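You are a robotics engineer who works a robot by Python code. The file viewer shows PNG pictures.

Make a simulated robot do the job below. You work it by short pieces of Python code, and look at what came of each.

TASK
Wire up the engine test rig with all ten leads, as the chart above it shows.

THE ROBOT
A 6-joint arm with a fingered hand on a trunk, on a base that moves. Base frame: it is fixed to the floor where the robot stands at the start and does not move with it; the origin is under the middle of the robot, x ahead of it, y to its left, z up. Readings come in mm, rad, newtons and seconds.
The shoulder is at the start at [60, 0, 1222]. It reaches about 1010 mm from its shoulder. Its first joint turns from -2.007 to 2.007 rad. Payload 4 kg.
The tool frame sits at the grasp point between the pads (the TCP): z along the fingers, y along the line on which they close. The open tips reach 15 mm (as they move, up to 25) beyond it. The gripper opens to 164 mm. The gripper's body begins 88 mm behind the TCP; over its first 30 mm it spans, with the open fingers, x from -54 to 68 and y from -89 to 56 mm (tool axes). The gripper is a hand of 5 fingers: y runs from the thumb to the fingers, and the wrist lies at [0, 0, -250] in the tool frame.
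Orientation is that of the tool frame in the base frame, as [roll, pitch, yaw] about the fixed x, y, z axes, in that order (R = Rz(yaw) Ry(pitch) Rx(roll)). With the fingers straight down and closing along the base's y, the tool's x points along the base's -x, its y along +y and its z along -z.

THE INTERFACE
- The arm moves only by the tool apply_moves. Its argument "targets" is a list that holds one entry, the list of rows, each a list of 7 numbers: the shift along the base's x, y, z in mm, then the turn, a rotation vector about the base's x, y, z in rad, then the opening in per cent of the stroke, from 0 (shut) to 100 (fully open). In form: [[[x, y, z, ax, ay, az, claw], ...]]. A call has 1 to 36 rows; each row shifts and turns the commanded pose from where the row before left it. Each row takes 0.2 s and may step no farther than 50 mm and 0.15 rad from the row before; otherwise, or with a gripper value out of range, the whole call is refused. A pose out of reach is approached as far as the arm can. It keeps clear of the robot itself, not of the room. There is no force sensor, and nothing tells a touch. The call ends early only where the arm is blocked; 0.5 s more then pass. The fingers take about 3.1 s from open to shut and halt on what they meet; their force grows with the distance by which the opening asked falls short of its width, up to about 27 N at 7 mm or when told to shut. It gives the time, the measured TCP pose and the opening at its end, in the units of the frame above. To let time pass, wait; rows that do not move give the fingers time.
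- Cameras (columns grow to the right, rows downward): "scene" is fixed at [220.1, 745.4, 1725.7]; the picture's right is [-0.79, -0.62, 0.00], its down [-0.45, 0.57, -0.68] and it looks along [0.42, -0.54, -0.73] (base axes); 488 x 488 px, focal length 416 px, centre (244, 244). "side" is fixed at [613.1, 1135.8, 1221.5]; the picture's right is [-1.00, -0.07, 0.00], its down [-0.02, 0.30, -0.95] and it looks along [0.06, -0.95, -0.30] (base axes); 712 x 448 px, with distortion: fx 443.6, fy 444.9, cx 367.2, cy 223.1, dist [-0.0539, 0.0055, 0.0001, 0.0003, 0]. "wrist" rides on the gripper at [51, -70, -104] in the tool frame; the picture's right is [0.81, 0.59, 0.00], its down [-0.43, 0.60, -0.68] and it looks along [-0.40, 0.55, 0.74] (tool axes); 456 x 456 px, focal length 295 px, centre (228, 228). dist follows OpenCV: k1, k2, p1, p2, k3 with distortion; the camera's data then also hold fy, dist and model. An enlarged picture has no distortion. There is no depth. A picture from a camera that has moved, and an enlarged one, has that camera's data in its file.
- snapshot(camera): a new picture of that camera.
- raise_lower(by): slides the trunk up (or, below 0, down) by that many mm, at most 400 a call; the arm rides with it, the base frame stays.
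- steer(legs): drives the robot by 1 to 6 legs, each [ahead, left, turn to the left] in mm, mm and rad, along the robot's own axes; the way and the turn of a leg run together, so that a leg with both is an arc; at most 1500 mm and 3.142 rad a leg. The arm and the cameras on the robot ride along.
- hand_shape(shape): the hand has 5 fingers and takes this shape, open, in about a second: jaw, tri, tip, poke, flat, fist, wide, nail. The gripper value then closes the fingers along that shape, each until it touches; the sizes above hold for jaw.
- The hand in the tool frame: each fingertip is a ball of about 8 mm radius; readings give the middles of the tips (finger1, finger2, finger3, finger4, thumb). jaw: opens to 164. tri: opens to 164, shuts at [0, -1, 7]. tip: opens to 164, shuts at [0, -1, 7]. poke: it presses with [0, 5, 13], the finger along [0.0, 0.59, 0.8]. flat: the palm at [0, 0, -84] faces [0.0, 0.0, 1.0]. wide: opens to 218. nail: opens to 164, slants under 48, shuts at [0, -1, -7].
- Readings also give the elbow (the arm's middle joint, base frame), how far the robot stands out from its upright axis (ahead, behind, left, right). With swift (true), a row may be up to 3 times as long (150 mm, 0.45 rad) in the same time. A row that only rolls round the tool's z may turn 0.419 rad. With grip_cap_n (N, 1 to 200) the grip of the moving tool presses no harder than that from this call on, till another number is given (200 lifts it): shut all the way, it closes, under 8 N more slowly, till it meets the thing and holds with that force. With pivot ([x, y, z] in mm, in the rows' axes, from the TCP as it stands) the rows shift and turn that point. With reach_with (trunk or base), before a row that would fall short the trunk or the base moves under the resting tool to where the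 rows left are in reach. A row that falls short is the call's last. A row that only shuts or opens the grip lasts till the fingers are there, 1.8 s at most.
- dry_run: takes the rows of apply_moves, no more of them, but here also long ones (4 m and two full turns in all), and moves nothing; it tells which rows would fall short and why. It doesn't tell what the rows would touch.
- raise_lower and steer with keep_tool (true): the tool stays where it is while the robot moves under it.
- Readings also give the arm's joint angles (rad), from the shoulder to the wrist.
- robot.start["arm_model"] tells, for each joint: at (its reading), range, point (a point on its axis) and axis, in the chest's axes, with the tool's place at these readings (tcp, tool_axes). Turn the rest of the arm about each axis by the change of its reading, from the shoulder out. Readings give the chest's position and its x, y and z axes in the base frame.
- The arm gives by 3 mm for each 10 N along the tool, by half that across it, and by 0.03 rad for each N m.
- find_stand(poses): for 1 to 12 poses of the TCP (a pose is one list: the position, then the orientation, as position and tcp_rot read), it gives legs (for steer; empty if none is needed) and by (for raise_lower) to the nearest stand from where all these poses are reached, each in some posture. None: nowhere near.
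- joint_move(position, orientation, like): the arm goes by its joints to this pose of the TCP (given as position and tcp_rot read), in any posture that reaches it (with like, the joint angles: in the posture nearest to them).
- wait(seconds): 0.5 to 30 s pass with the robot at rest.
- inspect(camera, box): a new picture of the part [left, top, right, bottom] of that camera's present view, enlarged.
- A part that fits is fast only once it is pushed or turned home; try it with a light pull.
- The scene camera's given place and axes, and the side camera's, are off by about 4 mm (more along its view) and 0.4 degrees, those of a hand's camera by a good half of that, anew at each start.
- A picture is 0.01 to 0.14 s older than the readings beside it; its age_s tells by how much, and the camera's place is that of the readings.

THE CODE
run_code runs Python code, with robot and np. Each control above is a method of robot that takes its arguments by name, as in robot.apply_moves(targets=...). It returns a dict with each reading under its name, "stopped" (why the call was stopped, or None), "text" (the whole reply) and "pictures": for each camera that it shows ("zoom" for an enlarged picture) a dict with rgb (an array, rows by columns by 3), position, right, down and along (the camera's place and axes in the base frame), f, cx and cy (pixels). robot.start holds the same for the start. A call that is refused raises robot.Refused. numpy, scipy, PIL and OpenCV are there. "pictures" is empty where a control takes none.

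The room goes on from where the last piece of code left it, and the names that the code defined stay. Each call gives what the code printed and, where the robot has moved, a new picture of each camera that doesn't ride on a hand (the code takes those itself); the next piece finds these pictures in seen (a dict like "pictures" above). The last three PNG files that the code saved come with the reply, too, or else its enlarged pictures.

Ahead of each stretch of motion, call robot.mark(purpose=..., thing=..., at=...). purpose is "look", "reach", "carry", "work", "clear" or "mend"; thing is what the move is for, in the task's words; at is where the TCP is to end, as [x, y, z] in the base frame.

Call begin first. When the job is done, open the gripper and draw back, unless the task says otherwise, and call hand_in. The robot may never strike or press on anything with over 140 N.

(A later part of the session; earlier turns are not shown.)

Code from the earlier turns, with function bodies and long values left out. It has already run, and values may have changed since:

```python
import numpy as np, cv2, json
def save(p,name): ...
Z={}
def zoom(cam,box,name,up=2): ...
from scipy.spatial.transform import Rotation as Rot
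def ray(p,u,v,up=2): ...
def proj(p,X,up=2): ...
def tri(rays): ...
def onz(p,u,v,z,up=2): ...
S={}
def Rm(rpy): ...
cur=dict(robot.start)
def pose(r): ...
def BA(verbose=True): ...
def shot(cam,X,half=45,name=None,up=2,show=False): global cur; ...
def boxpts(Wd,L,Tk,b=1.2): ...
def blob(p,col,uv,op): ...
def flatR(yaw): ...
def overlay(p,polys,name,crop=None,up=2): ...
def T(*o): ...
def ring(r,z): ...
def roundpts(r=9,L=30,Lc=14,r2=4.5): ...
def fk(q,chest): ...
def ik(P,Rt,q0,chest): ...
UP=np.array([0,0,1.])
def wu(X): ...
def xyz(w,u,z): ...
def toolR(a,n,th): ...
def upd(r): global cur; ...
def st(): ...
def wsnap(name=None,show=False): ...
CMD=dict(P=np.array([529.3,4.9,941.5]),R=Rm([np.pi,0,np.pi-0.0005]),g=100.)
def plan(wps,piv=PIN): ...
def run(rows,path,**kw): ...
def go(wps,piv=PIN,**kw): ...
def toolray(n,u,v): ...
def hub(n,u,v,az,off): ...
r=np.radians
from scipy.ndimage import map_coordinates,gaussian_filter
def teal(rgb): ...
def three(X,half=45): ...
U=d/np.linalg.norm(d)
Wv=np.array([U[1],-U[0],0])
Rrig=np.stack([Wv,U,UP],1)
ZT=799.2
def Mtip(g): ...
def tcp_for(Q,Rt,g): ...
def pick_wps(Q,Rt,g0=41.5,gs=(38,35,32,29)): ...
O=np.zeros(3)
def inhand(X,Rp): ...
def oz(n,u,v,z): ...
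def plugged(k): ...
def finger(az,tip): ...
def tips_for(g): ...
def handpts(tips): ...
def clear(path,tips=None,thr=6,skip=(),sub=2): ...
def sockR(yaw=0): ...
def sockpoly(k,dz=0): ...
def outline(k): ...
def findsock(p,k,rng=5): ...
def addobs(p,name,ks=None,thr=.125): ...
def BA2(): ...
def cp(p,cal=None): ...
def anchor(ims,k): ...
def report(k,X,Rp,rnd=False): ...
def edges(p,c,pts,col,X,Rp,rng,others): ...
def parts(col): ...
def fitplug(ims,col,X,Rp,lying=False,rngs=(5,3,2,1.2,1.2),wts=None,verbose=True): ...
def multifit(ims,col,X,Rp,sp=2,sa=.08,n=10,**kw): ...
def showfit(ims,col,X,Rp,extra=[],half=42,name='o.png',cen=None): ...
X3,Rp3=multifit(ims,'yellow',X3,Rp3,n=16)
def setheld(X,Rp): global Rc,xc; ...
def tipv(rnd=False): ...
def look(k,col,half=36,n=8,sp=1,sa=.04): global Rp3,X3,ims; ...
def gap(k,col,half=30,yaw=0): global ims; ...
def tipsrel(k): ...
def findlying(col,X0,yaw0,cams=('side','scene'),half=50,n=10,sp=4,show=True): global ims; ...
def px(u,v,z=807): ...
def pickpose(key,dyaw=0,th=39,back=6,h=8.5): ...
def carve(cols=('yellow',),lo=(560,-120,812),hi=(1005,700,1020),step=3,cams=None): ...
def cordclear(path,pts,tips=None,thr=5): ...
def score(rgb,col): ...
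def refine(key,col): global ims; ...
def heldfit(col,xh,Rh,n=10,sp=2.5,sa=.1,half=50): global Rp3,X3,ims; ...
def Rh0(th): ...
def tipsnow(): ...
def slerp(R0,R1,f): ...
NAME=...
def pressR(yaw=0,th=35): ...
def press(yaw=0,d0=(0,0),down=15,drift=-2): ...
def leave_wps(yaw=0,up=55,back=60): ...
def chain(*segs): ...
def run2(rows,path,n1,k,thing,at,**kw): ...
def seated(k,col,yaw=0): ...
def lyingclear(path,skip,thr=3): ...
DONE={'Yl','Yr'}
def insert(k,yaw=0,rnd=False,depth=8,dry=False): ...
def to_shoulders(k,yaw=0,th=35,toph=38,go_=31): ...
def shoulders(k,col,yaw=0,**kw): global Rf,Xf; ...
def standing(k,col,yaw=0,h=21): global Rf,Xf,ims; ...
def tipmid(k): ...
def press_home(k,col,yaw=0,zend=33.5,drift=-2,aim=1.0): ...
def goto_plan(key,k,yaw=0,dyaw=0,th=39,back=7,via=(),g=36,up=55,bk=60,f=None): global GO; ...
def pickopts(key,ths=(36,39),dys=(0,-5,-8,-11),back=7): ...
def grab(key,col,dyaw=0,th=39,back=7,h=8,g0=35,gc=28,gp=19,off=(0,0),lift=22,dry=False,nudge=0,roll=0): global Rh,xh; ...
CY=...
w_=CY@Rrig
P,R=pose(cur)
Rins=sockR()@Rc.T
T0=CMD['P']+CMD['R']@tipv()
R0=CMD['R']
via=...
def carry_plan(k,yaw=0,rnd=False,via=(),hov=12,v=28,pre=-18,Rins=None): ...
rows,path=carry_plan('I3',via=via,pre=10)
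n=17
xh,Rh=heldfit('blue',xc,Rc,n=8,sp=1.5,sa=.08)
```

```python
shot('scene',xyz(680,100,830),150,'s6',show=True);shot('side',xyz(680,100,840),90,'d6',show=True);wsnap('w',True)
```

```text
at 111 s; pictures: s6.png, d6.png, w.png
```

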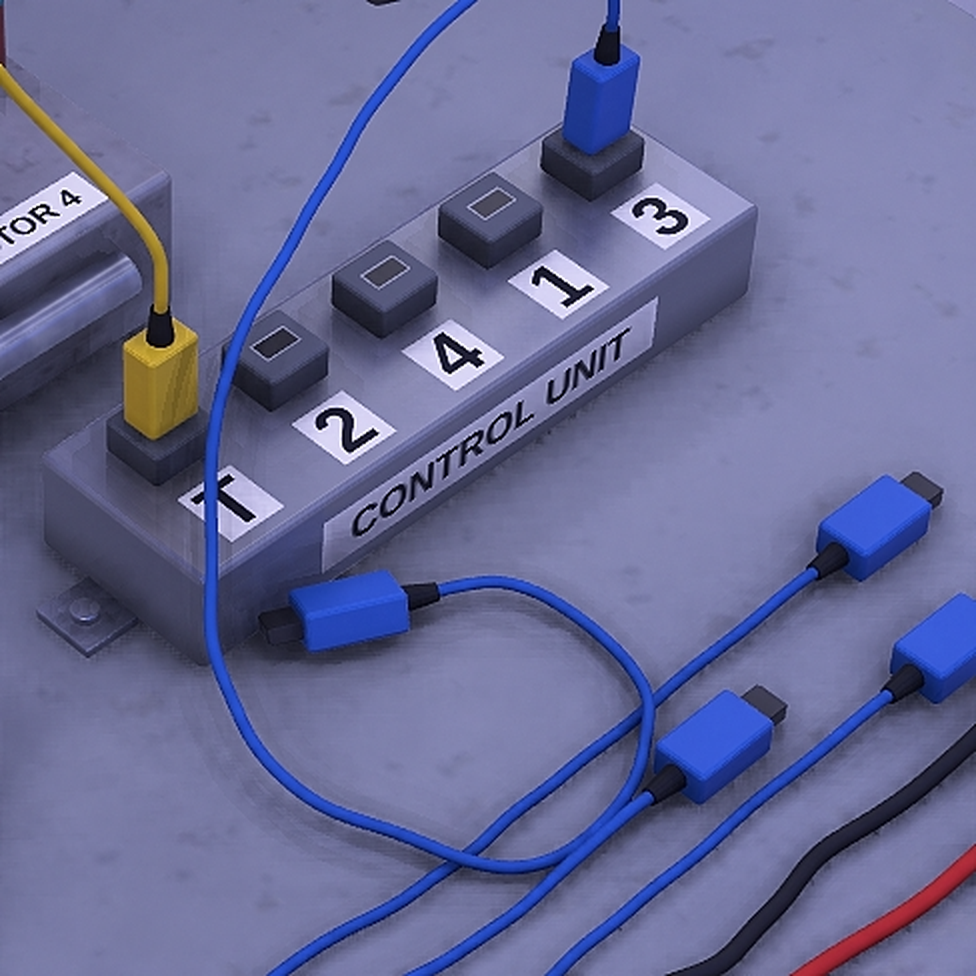

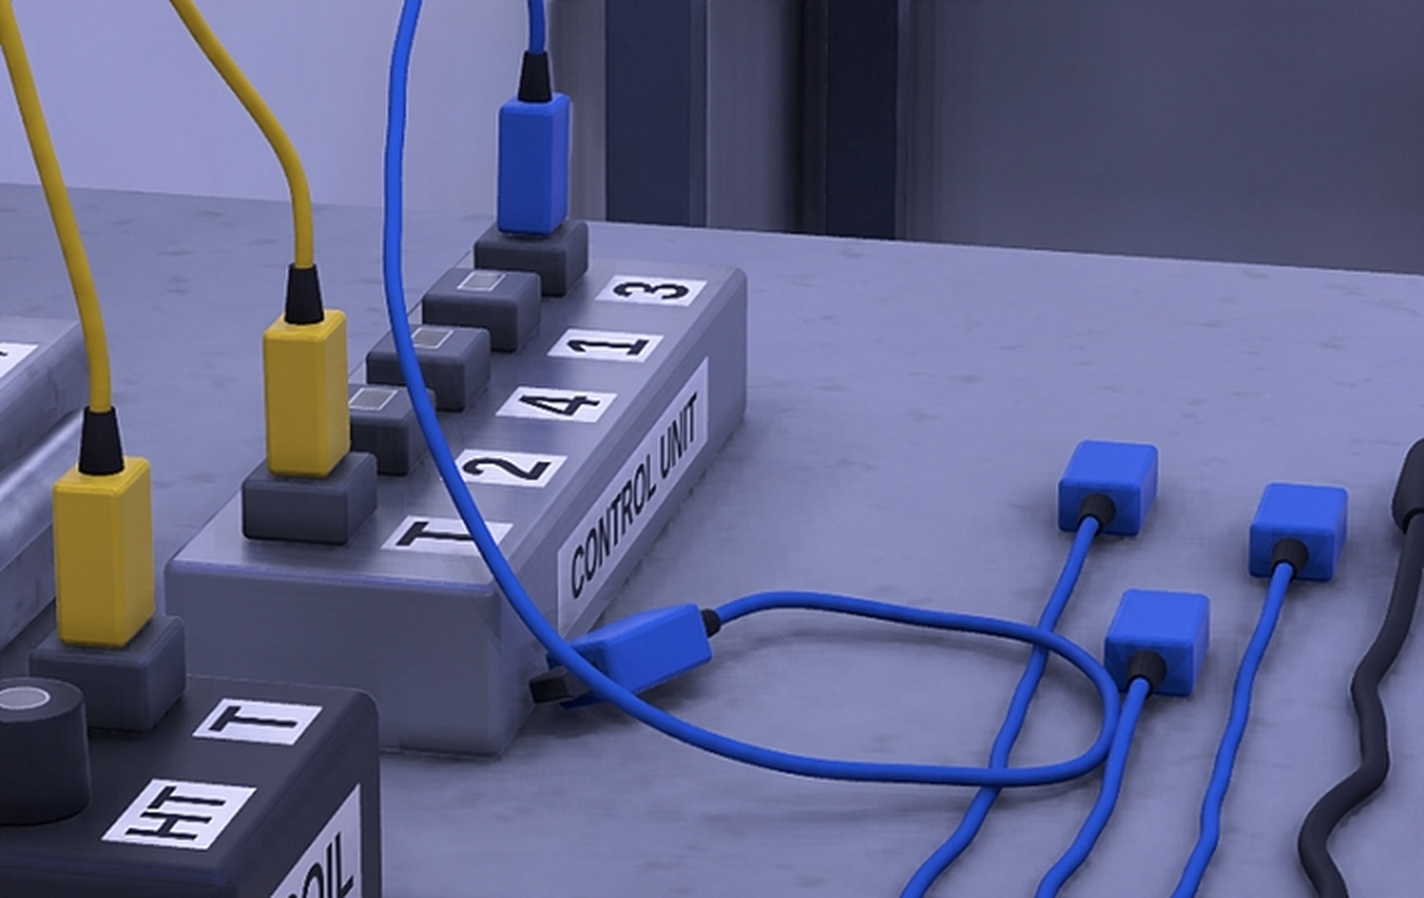

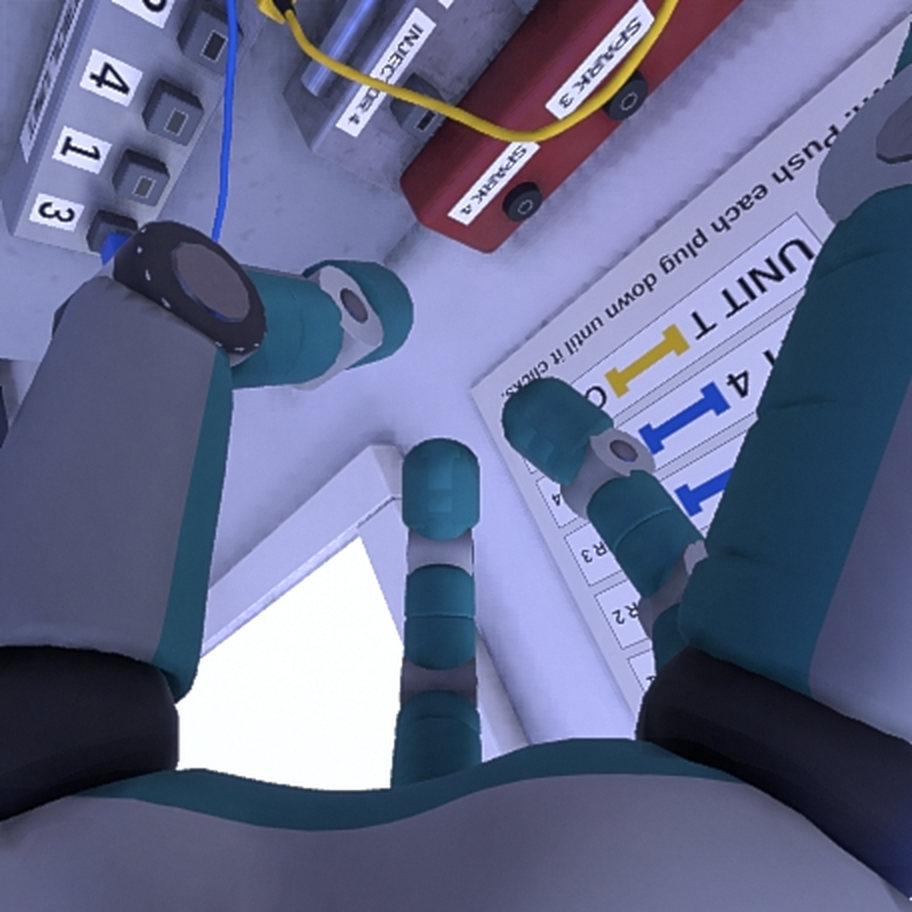

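```python
Z['s6']['cam']='scene'
a=T(('s6',262,622),('d6',535,690));b=T(('s6',438,591),('d6',716,616));print(wu(a),wu(b),np.linalg.norm(a-b))
ax=(a-b)/np.linalg.norm(a-b);X0=(a+b)/2;ims=[shot(c,X0,45) for c in('side','scene')]
best=None
for ro in range(0,180,20):
    n0=-UP-(-UP@ax)*ax;n0/=np.linalg.norm(n0);R0=Rot.from_rotvec(ax*r(ro)).as_matrix()@np.stack([np.cross(n0,ax),n0,ax],1)
    X1,R1=fitplug(ims,'blue',X0,R0,verbose=False,rngs=(3,2,1.2,1.2))
    sc=sum(len(edges(p,cp(p),pts,cc,X1,R1,.5,oth)) for p in ims for pts,cc,oth in parts('blue'))
    if best is None or sc>best[0]: best=(sc,X1,R1)
print(best[0],wu(best[1]));print((Rrig.T@best[2]).round(2).tolist());Xd,Rd=best[1:];showfit(ims,'blue',Xd,Rd)
for s_,d_ in[((500,580),(790,598)),((600,622),(960,620)),((648,720),(1085,665)),((520,868),(1000,778)),((330,815),(800,765)),((213,660),(620,700))]:
    print(tri([ray(cp(Z['s6']),*s_),ray(cp(Z['d6']),*d_)])[1],wu(T(('s6',*s_),('d6',*d_))))
```

```text
[702.4 176.1 807.6] [672.7 129.7 810.7] 55.163893542118586
163 [686.8 154.2 808.7]
[[0.84, -0.33, 0.43], [-0.39, 0.17, 0.9], [-0.37, -0.93, 0.02]]
[2.0, 2.0] [660.6 113.6 811.3]
[5.5, 5.5] [626.4 102.1 806.8]
[3.6, 3.6] [593.8 117.1 802.9]
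[5.4, 5.4] [595.  177.3 793.8]
[1.8, 1.8] [633.9 215.5 810.3]
[7.5, 7.5] [680.9 211.3 824.9]
at 111 s; pictures: o.png
```

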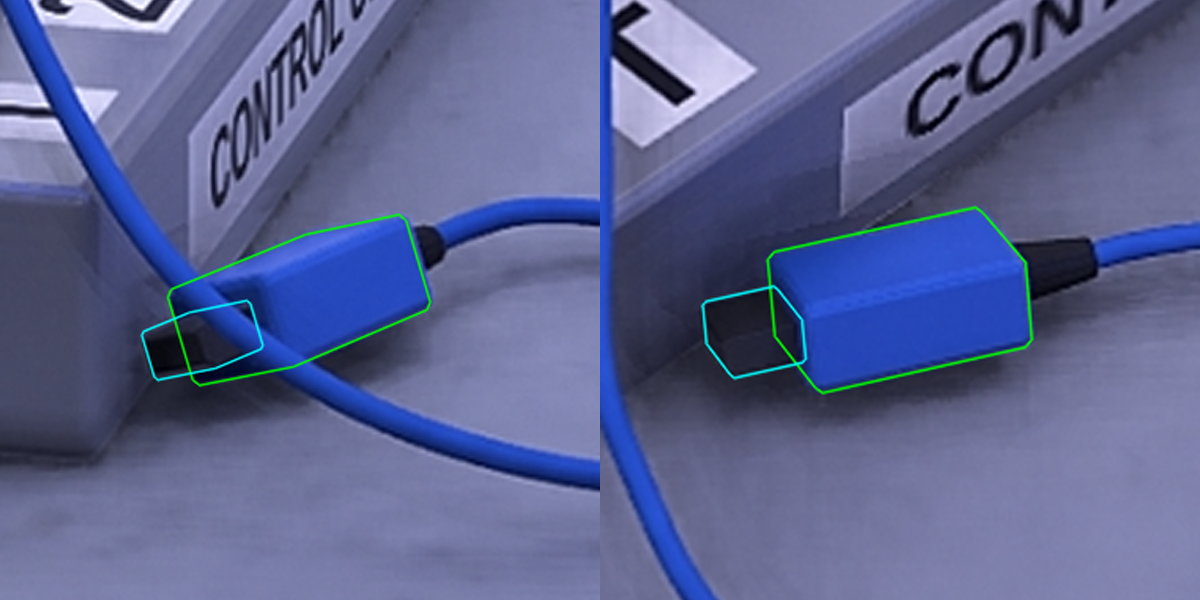

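```python
DONE.discard('B1l')
yaw=np.arctan2(Rd[1,2],Rd[0,2]);Rg=flatR(yaw);Rt=toolR(Rg[:,2],Rg[:,1],r(38));Q=Xd-Rd[:,2]*25;Q[2]=ZT+9.5
print(wu(Q),clear([(tcp_for(Q,Rt,g),Rt,g) for g in(20,8)],None,8,skip=('table',)),lyingclear([(tcp_for(Q,Rt,20),Rt,20)],['B1l']))
rows,path=plan([(xyz(640,140,990),slerp(CMD['R'],Rt,.6),20,40),(Q+[0,0,85]-25*Wv,Rt,20,36),(Q+[0,0,30],Rt,20,24)],Mtip(20));print(len(rows),clear(path,None,10),cordclear(path,CY))
robot.mark(purpose='mend',thing='dropped blue lead plug',at=tcp_for(Q,Rt,8).round(0).tolist())
run(rows,path)
ims=three(Xd,50);Xd,Rd=multifit(ims,'blue',Xd,Rd,n=4);P,R=pose(cur);showfit(ims,'blue',Xd,Rd,[(P+R@t,(255,0,0)) for t in np.array(cur['fingertips'])],half=60);print((Rrig.T@Rd).round(2).tolist())
```

```text
[676.2 131.5 808.7] {'unit/f2.6': (7.1, 0), 'sU2/f1.6': (6.4, 1), 'sU4/f1.5': (1.1, 1)} {}
20 {'unit/f2.5': (7.1, 19)} {}
t 116.1 err [-3.2  1.9  1.1] [0.11, 0.27, -0.13] w 31.8
inliers 219 fit n [67, 83, 98] mad 0.21 X(wu) [686.3 155.2 809.6] axis [0.432, 0.902, 0.011]
[[0.84, -0.34, 0.43], [-0.4, 0.17, 0.9], [-0.38, -0.93, 0.01]]
at 116 s; pictures: scene, side, o.png
```

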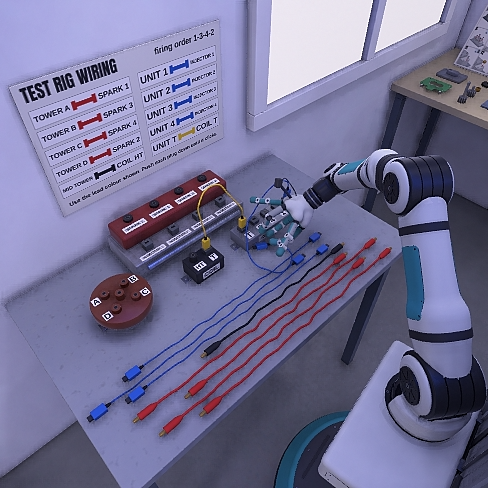

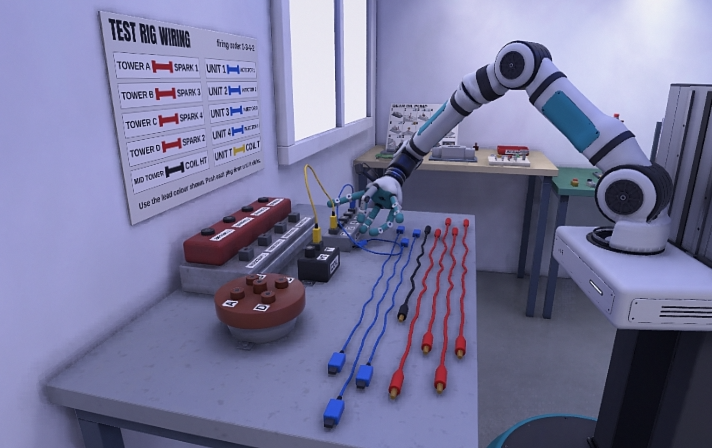

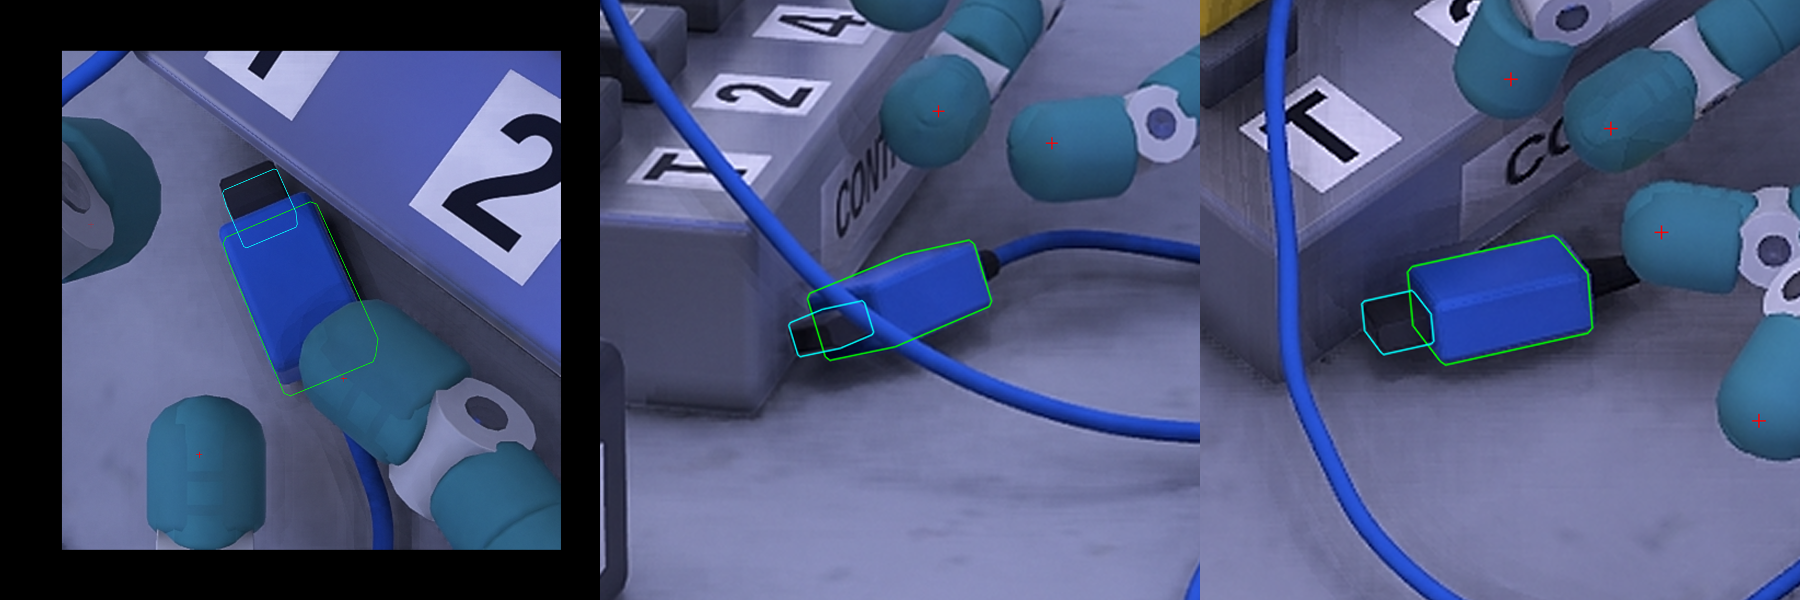

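```python
e=pose(cur)[0]-CMD['P'];Q=Xd-Rd[:,2]*25-e;Q[2]=ZT+10
D=-40*Wv+14*U
wps=[(tcp_for(Q+[0,0,12],Rt,20),Rt,20,12),(tcp_for(Q+[0,0,2],Rt,20),Rt,20,6),(tcp_for(Q+[0,0,1],Rt,15),Rt,15,6),(tcp_for(Q,Rt,11),Rt,10,6),(tcp_for(Q,Rt,9),Rt,6,6),(None,None,6,6),(tcp_for(Q+D,Rt,9),Rt,6,9)]
go(wps,O,grip_cap_n=4);print(cur['fingertips'])
ims=three(Xd+D,55);Xd,Rd=multifit(ims,'blue',Xd+D,Rd,n=16,sp=3,sa=.25);P,R=pose(cur);showfit(ims,'blue',Xd,Rd,[(P+R@t,(255,0,0)) for t in np.array(cur['fingertips'])],half=60);print((Rrig.T@Rd).round(2).tolist());inhand(Xd,Rd)
```

```text
t 119.1 err [-1.3  0.9  2.7] [-0.13, -0.19, -0.25] w 11.9
[[108.4, -36.9, -6.7], [8.4, 9.3, 5.6], [-9.9, 10.5, 6.7], [-103.9, -34.0, -3.4], [0.5, -9.9, 4.5]]
inliers 167 fit n [57, 63, 88] mad 0.17 X(wu) [648.3 170.1 811.7] axis [0.379, 0.923, -0.069]
[[0.87, -0.32, 0.38], [-0.38, 0.06, 0.92], [-0.32, -0.94, -0.07]]
in hand [-0.7 -3.6 28.2] theta 34.1 skew -3.1 width axis [0.94, 0.24, 0.22] tips in plug [[6.6, -4.3, -26.4], [-10.1, 3.1, -25.2], [-5.7, -17.6, -16.2]]
at 119 s; pictures: scene, side, o.png
```

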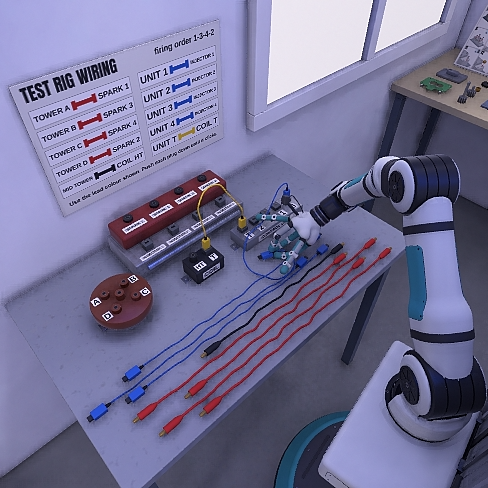

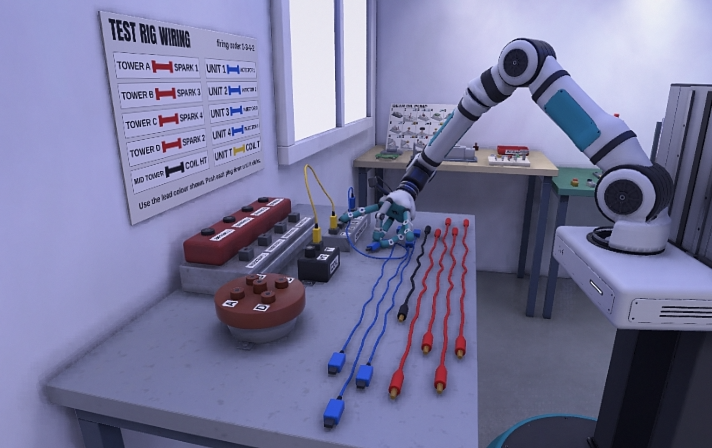

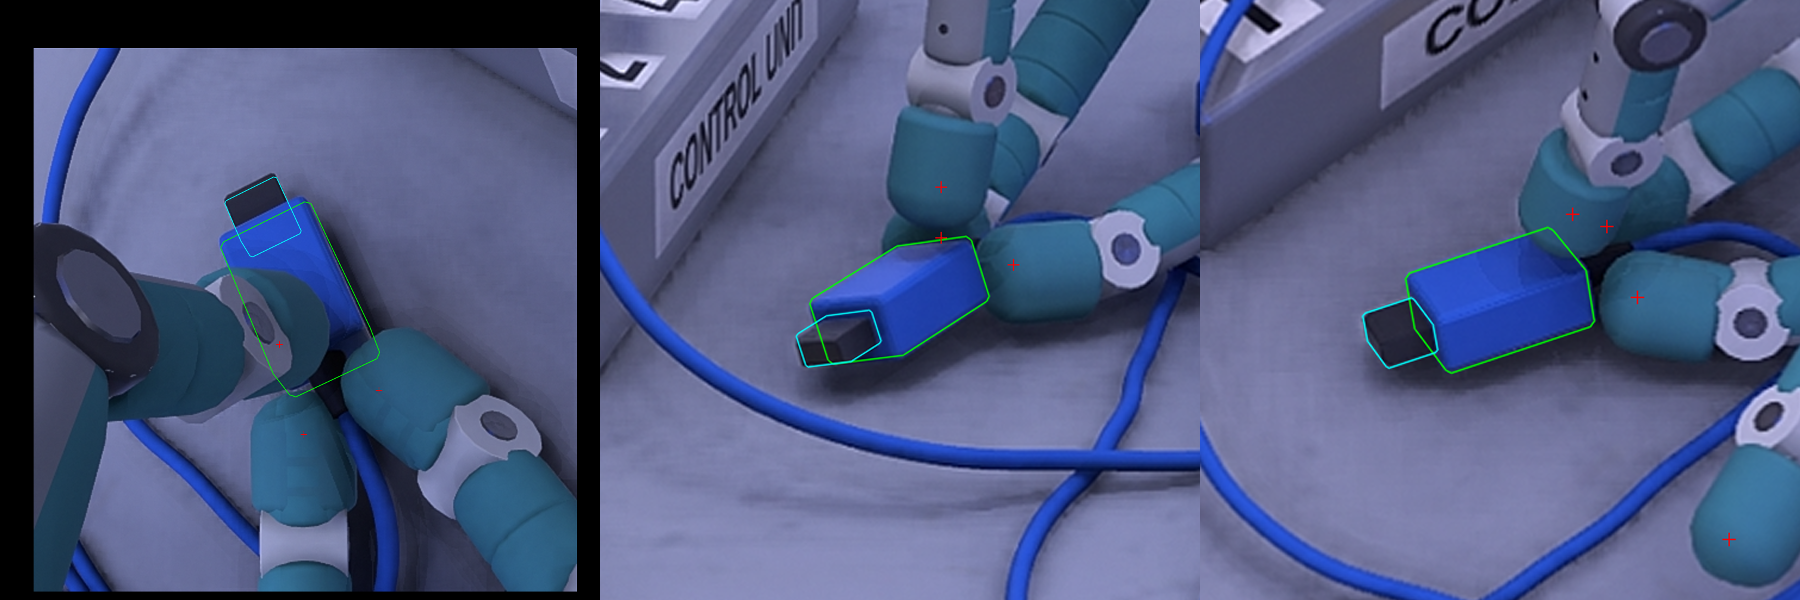

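```python
xh,Rh=inhand(Xd,Rd);DONE.add('B1l')
robot.mark(purpose='carry',thing='blue lead plug to INJECTOR 3',at=(S['I3']+[0,0,40]).round(0).tolist())
go([(CMD['P']+[0,0,28],None,None,7)],O);print(cur['fingertips'])
xh,Rh=heldfit('blue',xh,Rh,n=8,sp=1.5,sa=.1)
```

```text
in hand [-0.7 -3.6 28.2] theta 34.1 skew -3.1 width axis [0.94, 0.24, 0.22] tips in plug [[6.6, -4.3, -26.4], [-10.1, 3.1, -25.2], [-5.7, -17.6, -16.2]]
t 120.3 err [-2.  -0.3  1.9] [0.02, 0.33, -0.02] w 11.9
[[98.1, -31.8, 1.7], [8.4, 9.3, 5.6], [-9.9, 10.5, 6.7], [-103.9, -34.0, -3.4], [0.5, -9.9, 4.5]]
inliers 152 fit n [46, 61, 100] mad 0.12 X(wu) [647.1 170.1 840.2] axis [0.411, 0.908, -0.078]
in hand [-1.6 -5.3 28.1] theta 33.7 skew -0.8 width axis [0.94, 0.28, 0.2] tips in plug [[8.9, -3.7, -26.9], [-7.7, 4.1, -26.4], [-4.1, -16.6, -17.1]]
at 121 s; pictures: scene, side, o.png
```

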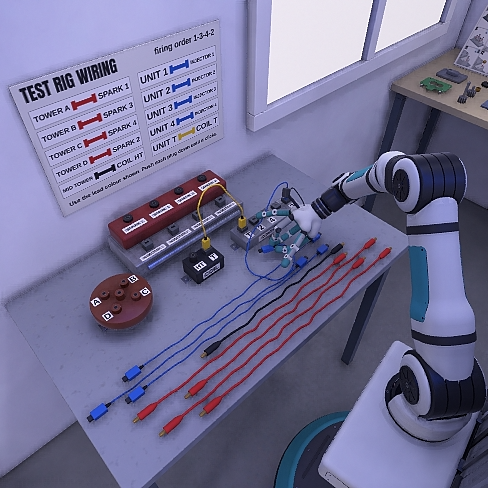

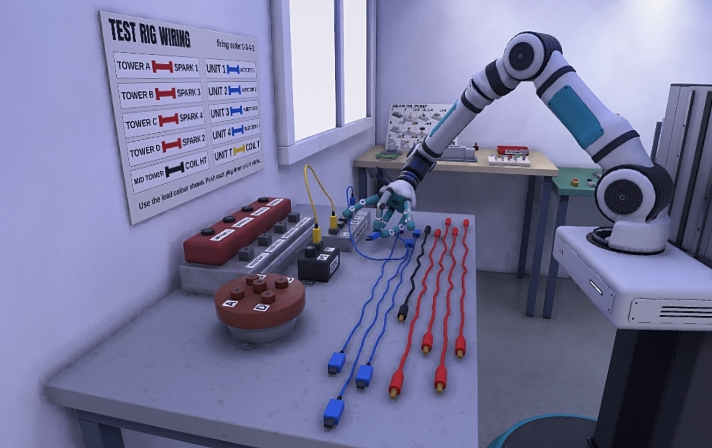

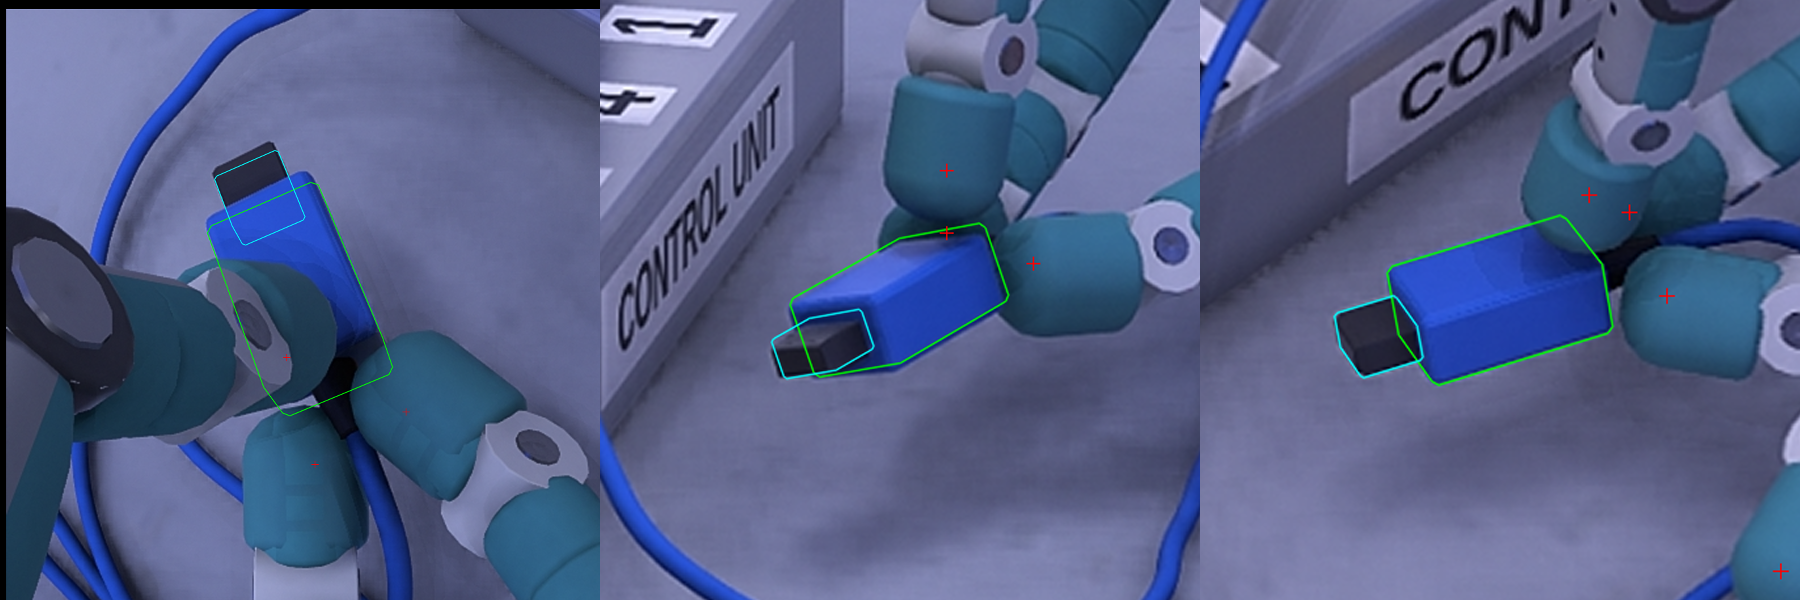

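```python
setheld(X3,Rp3);Rins=sockR()@Rc.T;R0=CMD['R'];print('lean dir',(Rrig.T@Rins[:,2]).round(2))
rows,path=plan([(xyz(655,190,865),slerp(R0,Rins,.25),None,20),(xyz(660,180,960),Rins,None,25)],tipv());print(len(rows),clear(path,cur['fingertips'],10),cordclear(path,CY,cur['fingertips']))
run(rows,path);print(cur['fingertips'])
xh,Rh=heldfit('blue',xc,Rc,n=10,sp=1.5,sa=.12)
```

```text
lean dir [ 0.5  0.2 -0.8]
20 {} {}
t 125.0 err [-1.1  1.1  1.6] [0.03, 0.36, -0.12] w 11.8
[[96.7, -31.3, 0.6], [8.4, 9.3, 5.6], [-10.0, 8.7, 6.4], [-103.9, -34.0, -3.4], [0.5, -9.9, 4.5]]
inliers 147 fit n [69, 89, 54] mad 0.28 X(wu) [656.6 183.1 985.7] axis [-0.084, -0.01, -0.996]
in hand [-0.5 -8.3 27.6] theta 38.0 skew 0.2 width axis [0.97, 0.2, 0.15] tips in plug [[8.8, -1.9, -28.2], [-9.0, 2.8, -27.2], [-2.9, -15.2, -17.2]]
at 125 s; pictures: scene, side, o.png
```

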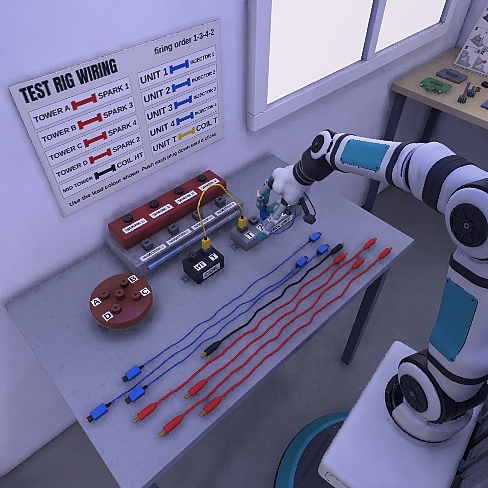

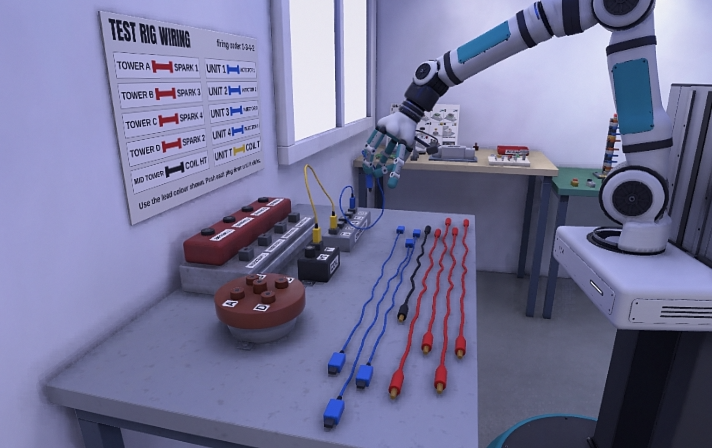

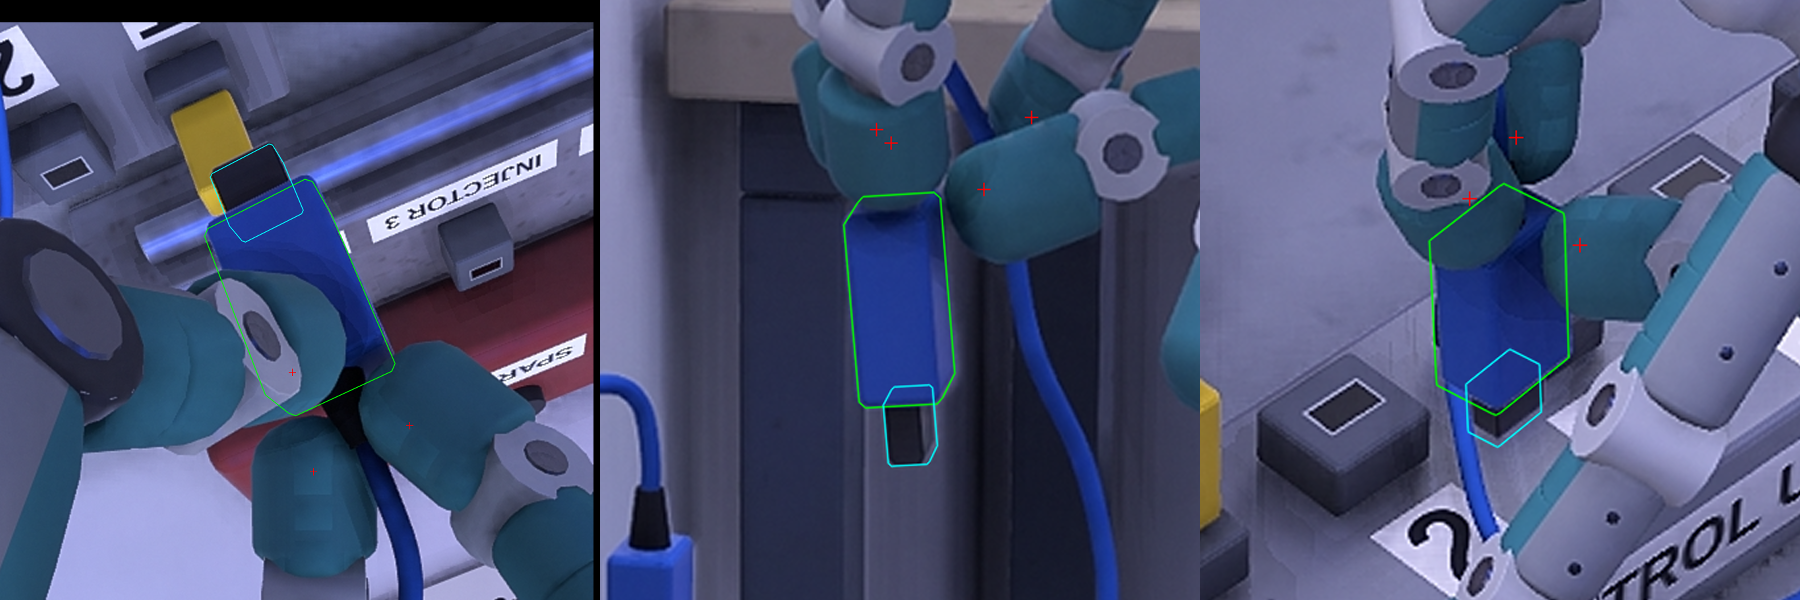

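```python
setheld(X3,Rp3);Rins=sockR(r(2))@Rc.T
via=[(xyz(690,175,1050),Rins,None,30),(xyz(770,175,1085),Rins,None,32),(xyz(860,185,1070),Rins,None,32),(xyz(912,220,1025),Rins,None,30),(xyz(912,245,960),Rins,None,26)]
rows,path=carry_plan('I3',via=via,pre=10,Rins=Rins,v=22);print(cordclear(path[:15],CY,cur['fingertips']))
run(rows,path);print(cur['fingertips']);look('I3','blue',n=12,sp=2,sa=.1)
```

```text
22 rows; path {} | at catch {}
every row is in reach
{}
t 129.8 err [-2.2  1.3  2.1] [-0.03, 0.1, -0.12] w 11.8
[[96.7, -31.3, 0.6], [8.4, 9.3, 5.6], [-10.0, 8.7, 6.4], [-103.9, -34.0, -3.4], [0.5, -9.9, 4.5]]
wrist [-0.2 -1. ] 0.21; side [-0.2  0.1] 0.18; scene no socket; 
inliers 152 fit n [59, 88, 30] mad 0.1 X(wu) [868.  246.6 921.3] axis [-0.024, -0.014, -1.0]
in hand [-2.9 -8.5 28. ] theta 39.7 skew -0.1 width axis [0.98, 0.17, 0.14] tips in plug [[10.9, -3.0, -28.6], [-7.1, 1.0, -27.6], [-0.2, -16.4, -17.2]]
tip-socket (w,u,z) [-0.8 -2.7 12.3] lean w,u deg [-1.4 -0.8] yaw 4.2
at 130 s; pictures: scene, side, o.png
```

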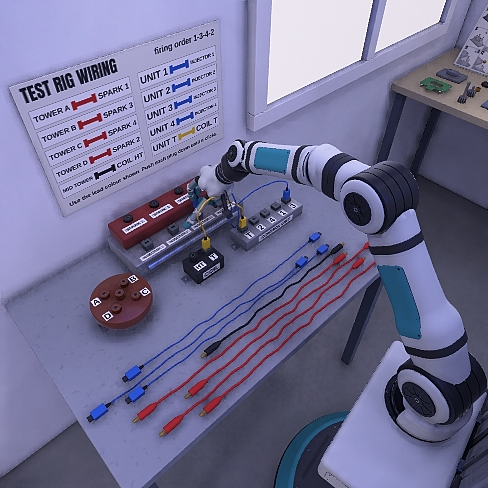

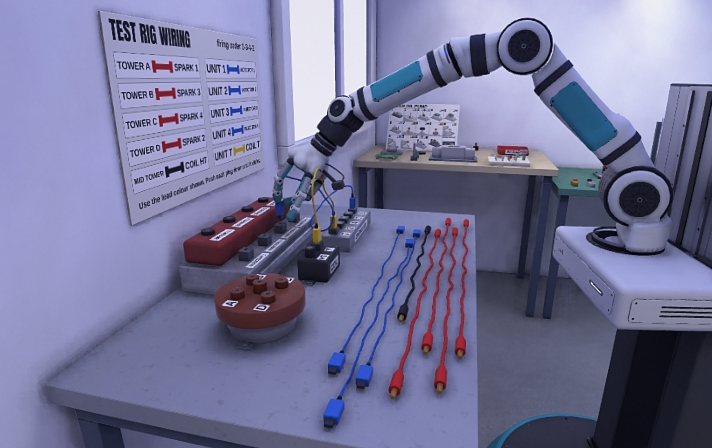

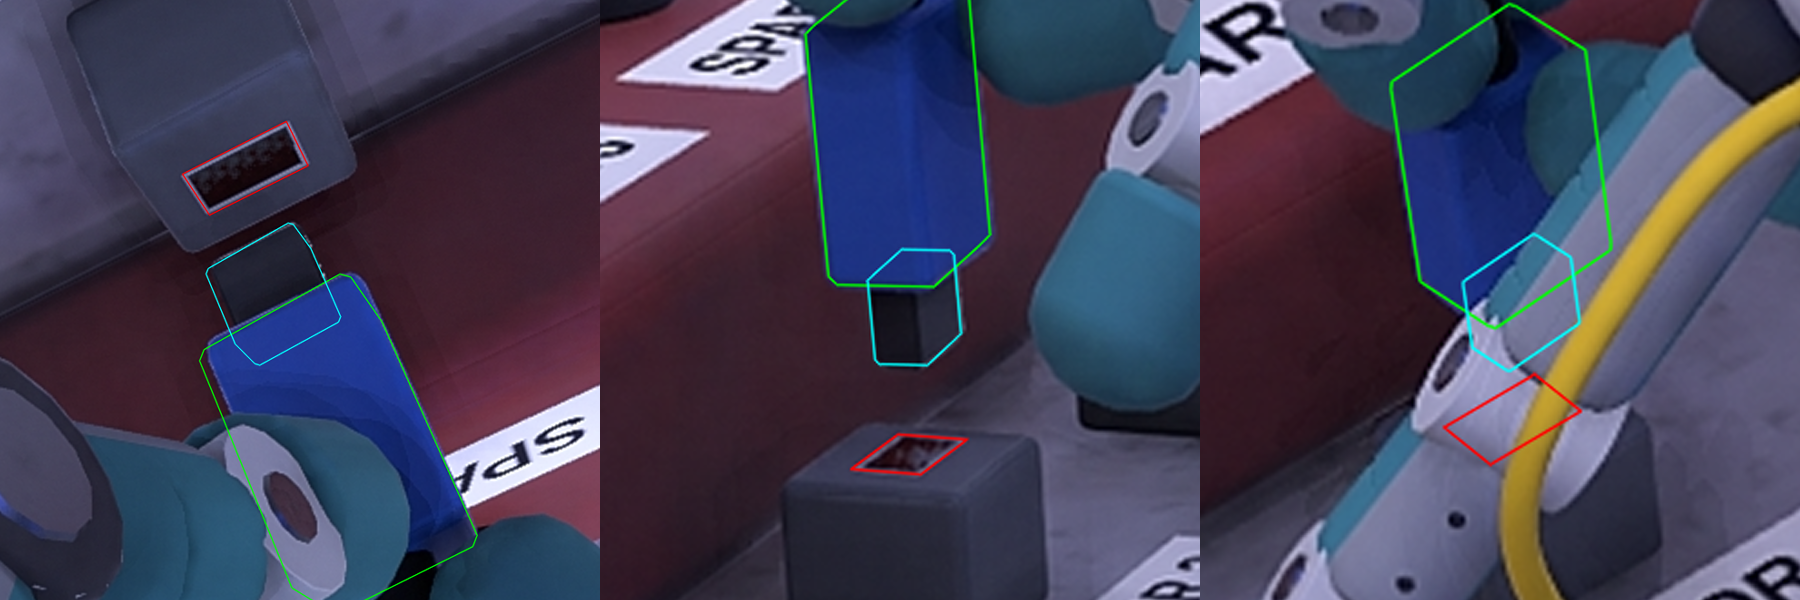

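```python
Xa,Ra=multifit(ims[:2],'blue',X3+U,Rp3,n=10,sp=1,sa=.05,wts=[1.5,1]);report('I3',Xa,Ra);showfit(ims,'blue',Xa,Ra,[sockpoly('I3')],half=36,cen=(Xa+S['I3'])/2)
sc=[sum(len(edges(p,cp(p),pts,cc,Xa,Ra,.5,oth)) for pts,cc,oth in parts('blue')) for p in ims];print(sc,[sum(len(edges(p,cp(p),pts,cc,X3,Rp3,.5,oth)) for pts,cc,oth in parts('blue')) for p in ims])
```

```text
inliers 132 fit n [61, 88] mad 0.12 X(wu) [868.  246.7 921.5] axis [-0.023, -0.014, -1.0]
tip-socket (w,u,z) [-0.8 -2.7 12.5] lean w,u deg [-1.3 -0.8] yaw 3.8
[50, 82, 23] [44, 82, 24]
at 130 s; pictures: o.png
```

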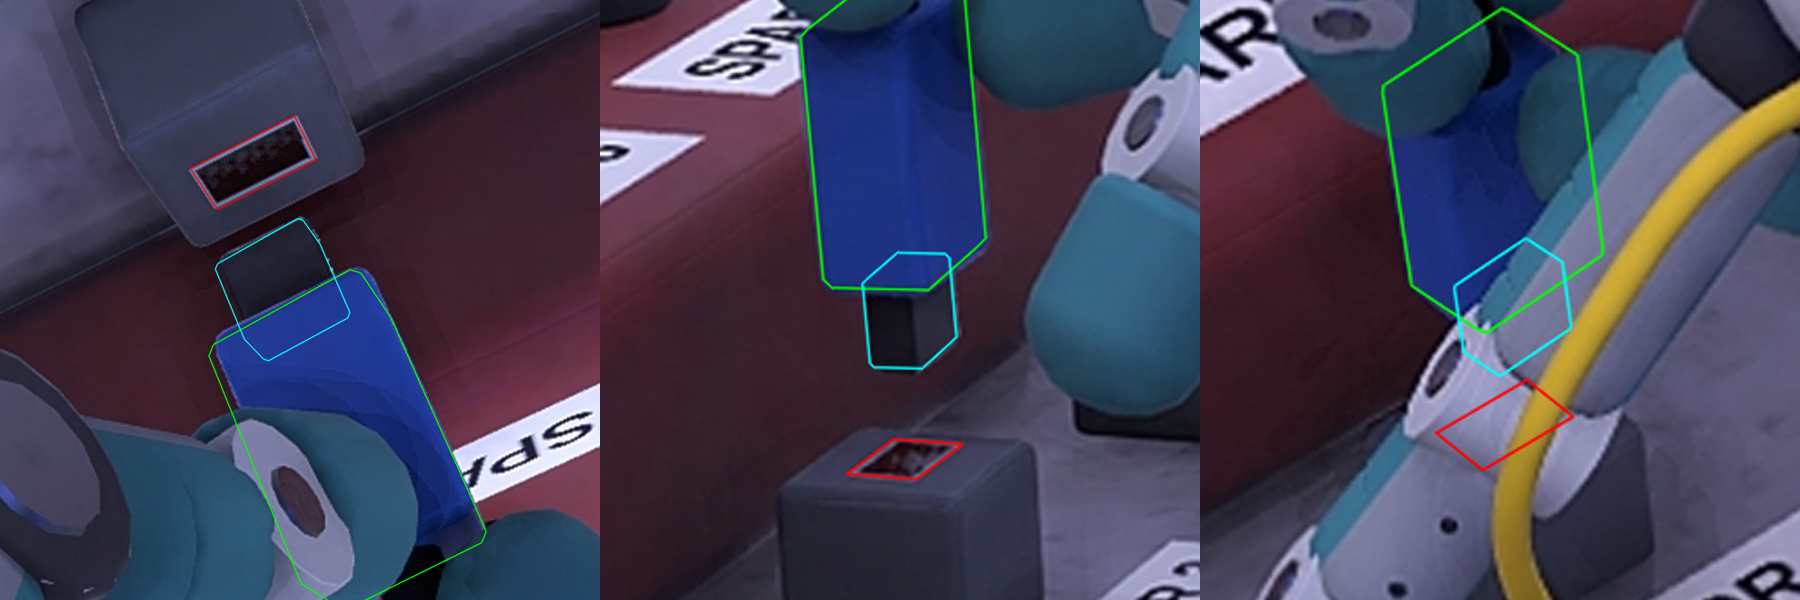

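```python
_edges=edges
def edges(p,c,pts,col,X,Rp,rng,others):
    out=_edges(p,c,pts,col,X,Rp,rng,others)
    if col in('nose','black') or not out: return out
    if 'f3' not in p: p['f3']=gaussian_filter(p['rgb'].astype(float),(.5,.5,0))
    m,n,e,s=[np.array(z) for z in zip(*out)];h=max(3.,1.1*s[0]);ts=np.linspace(-h,h,21);xy=e[:,None]+ts[None,:,None]*n[:,None]-.5
    C=np.stack([map_coordinates(p['f3'][...,k],[xy[...,1],xy[...,0]],order=1,mode='nearest') for k in range(3)],-1)
    d=C[:,:3].mean(1)-C[:,-3:].mean(1);v=((C-C[:,-3:].mean(1)[:,None])*d[:,None]).sum(-1)/((d*d).sum(-1)[:,None]+1e-6)-.5
    res=[]
    for i in range(len(m)):
        k=np.nonzero((v[i,:-1]>0)&(v[i,1:]<=0))[0]
        if len(k): k=k[np.argmin(np.abs(ts[k]))];t0=ts[k]+(ts[1]-ts[0])*v[i,k]/(v[i,k]-v[i,k+1]);res.append((m[i],n[i],e[i]+t0*n[i],s[i]))
    return res
X3,Rp3=multifit(ims,'blue',X3+U,Rp3,n=10,sp=1,sa=.05);report('I3',X3,Rp3);showfit(ims,'blue',X3,Rp3,[sockpoly('I3')],half=36,cen=(Xa+S['I3'])/2)
```

```text
inliers 149 fit n [64, 88, 33] mad 0.11 X(wu) [867.6 247.2 921.4] axis [-0.022, -0.021, -1.0]
tip-socket (w,u,z) [-1.1 -2.3 12.5] lean w,u deg [-1.2 -1.2] yaw 0.5
at 130 s; pictures: o.png
```

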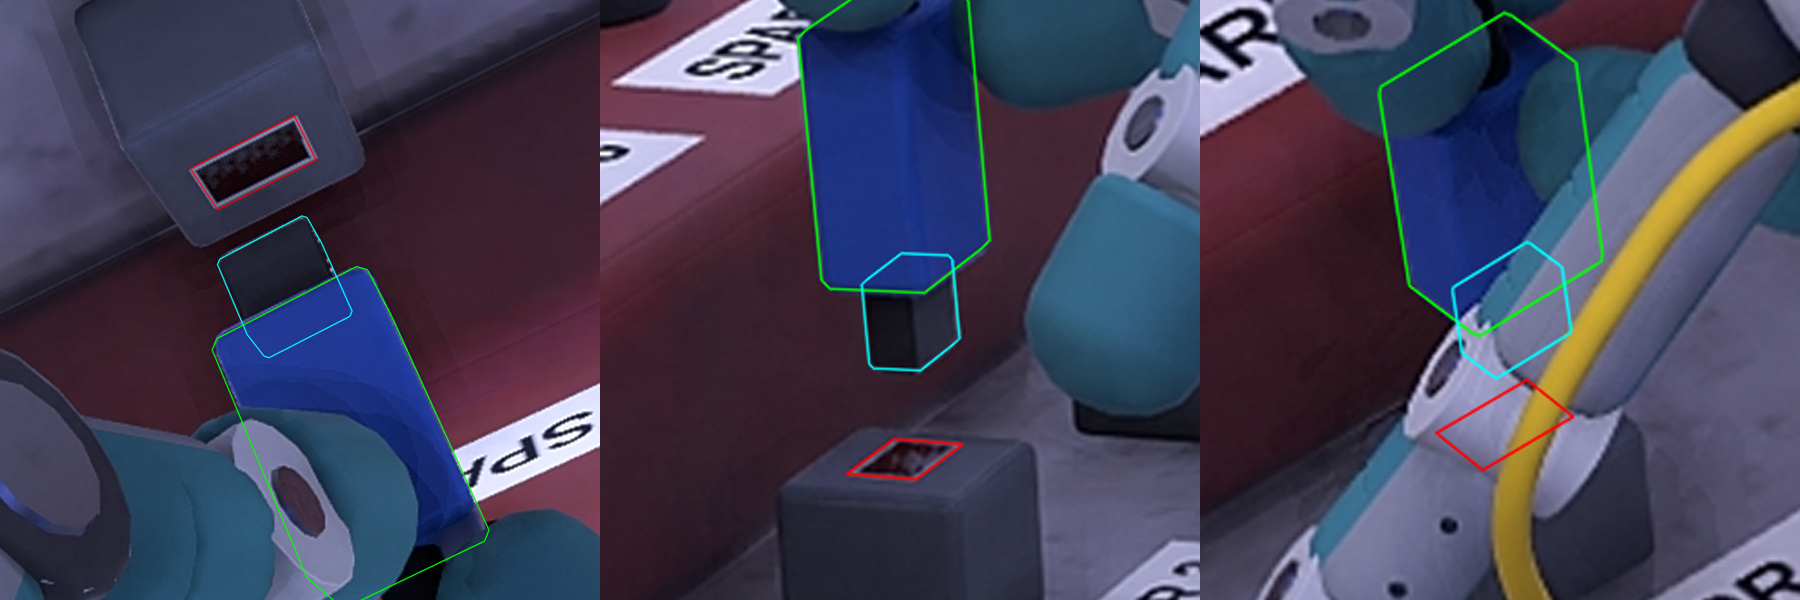

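```python
def insert(k,yaw=0,rnd=False,depth=7.5,dry=False):
    setheld(X3,Rp3)
    if rnd: Rins=Rot.from_rotvec(np.cross(Rp3[:,2],-UP)).as_matrix()@CMD['R']
    else: Rins=sockR(yaw)@Rc.T
    rows,path=plan([(S[k]+[0,0,5],Rins,None,4),(S[k]+[0,0,1.5],Rins,None,2),(S[k]-[0,0,depth],Rins,None,2.5)],tipv(rnd))
    print('clear',clear(path,cur['fingertips'],4))
    if dry: return
    robot.mark(purpose='work',thing='push plug into '+NAME[k],at=(S[k]-[0,0,11]-Rins@tipv(rnd)).round(0).tolist())
    run(rows,path)
insert('I3');standing('I3','blue');tipsrel('I3')
```

```text
clear {}
t 131.7 err [-1.  -0.3  4. ] [0.15, 0.18, -0.48] w 11.8
wrist [ 0.5 -2.1] 0.16; side [-0.2  0.1] 0.11; scene no socket; 
inliers 144 fit n [57, 71, 31] mad 0.08 X(wu) [868.2 248.5 904.7] axis [-0.017, 0.02, -1.0]
tip-socket (w,u,z) [-0.4  0.1 -4.2] lean w,u deg [-1.   1.1] yaw 0.8
tips rel [[-59.2, 84.1, 28.9], [-1.8, 8.4, 50.0], [3.5, -9.5, 50.1], [-8.7, -110.1, 28.0], [-14.6, -3.3, 38.5]]
at 132 s; pictures: scene, side, o.png
```

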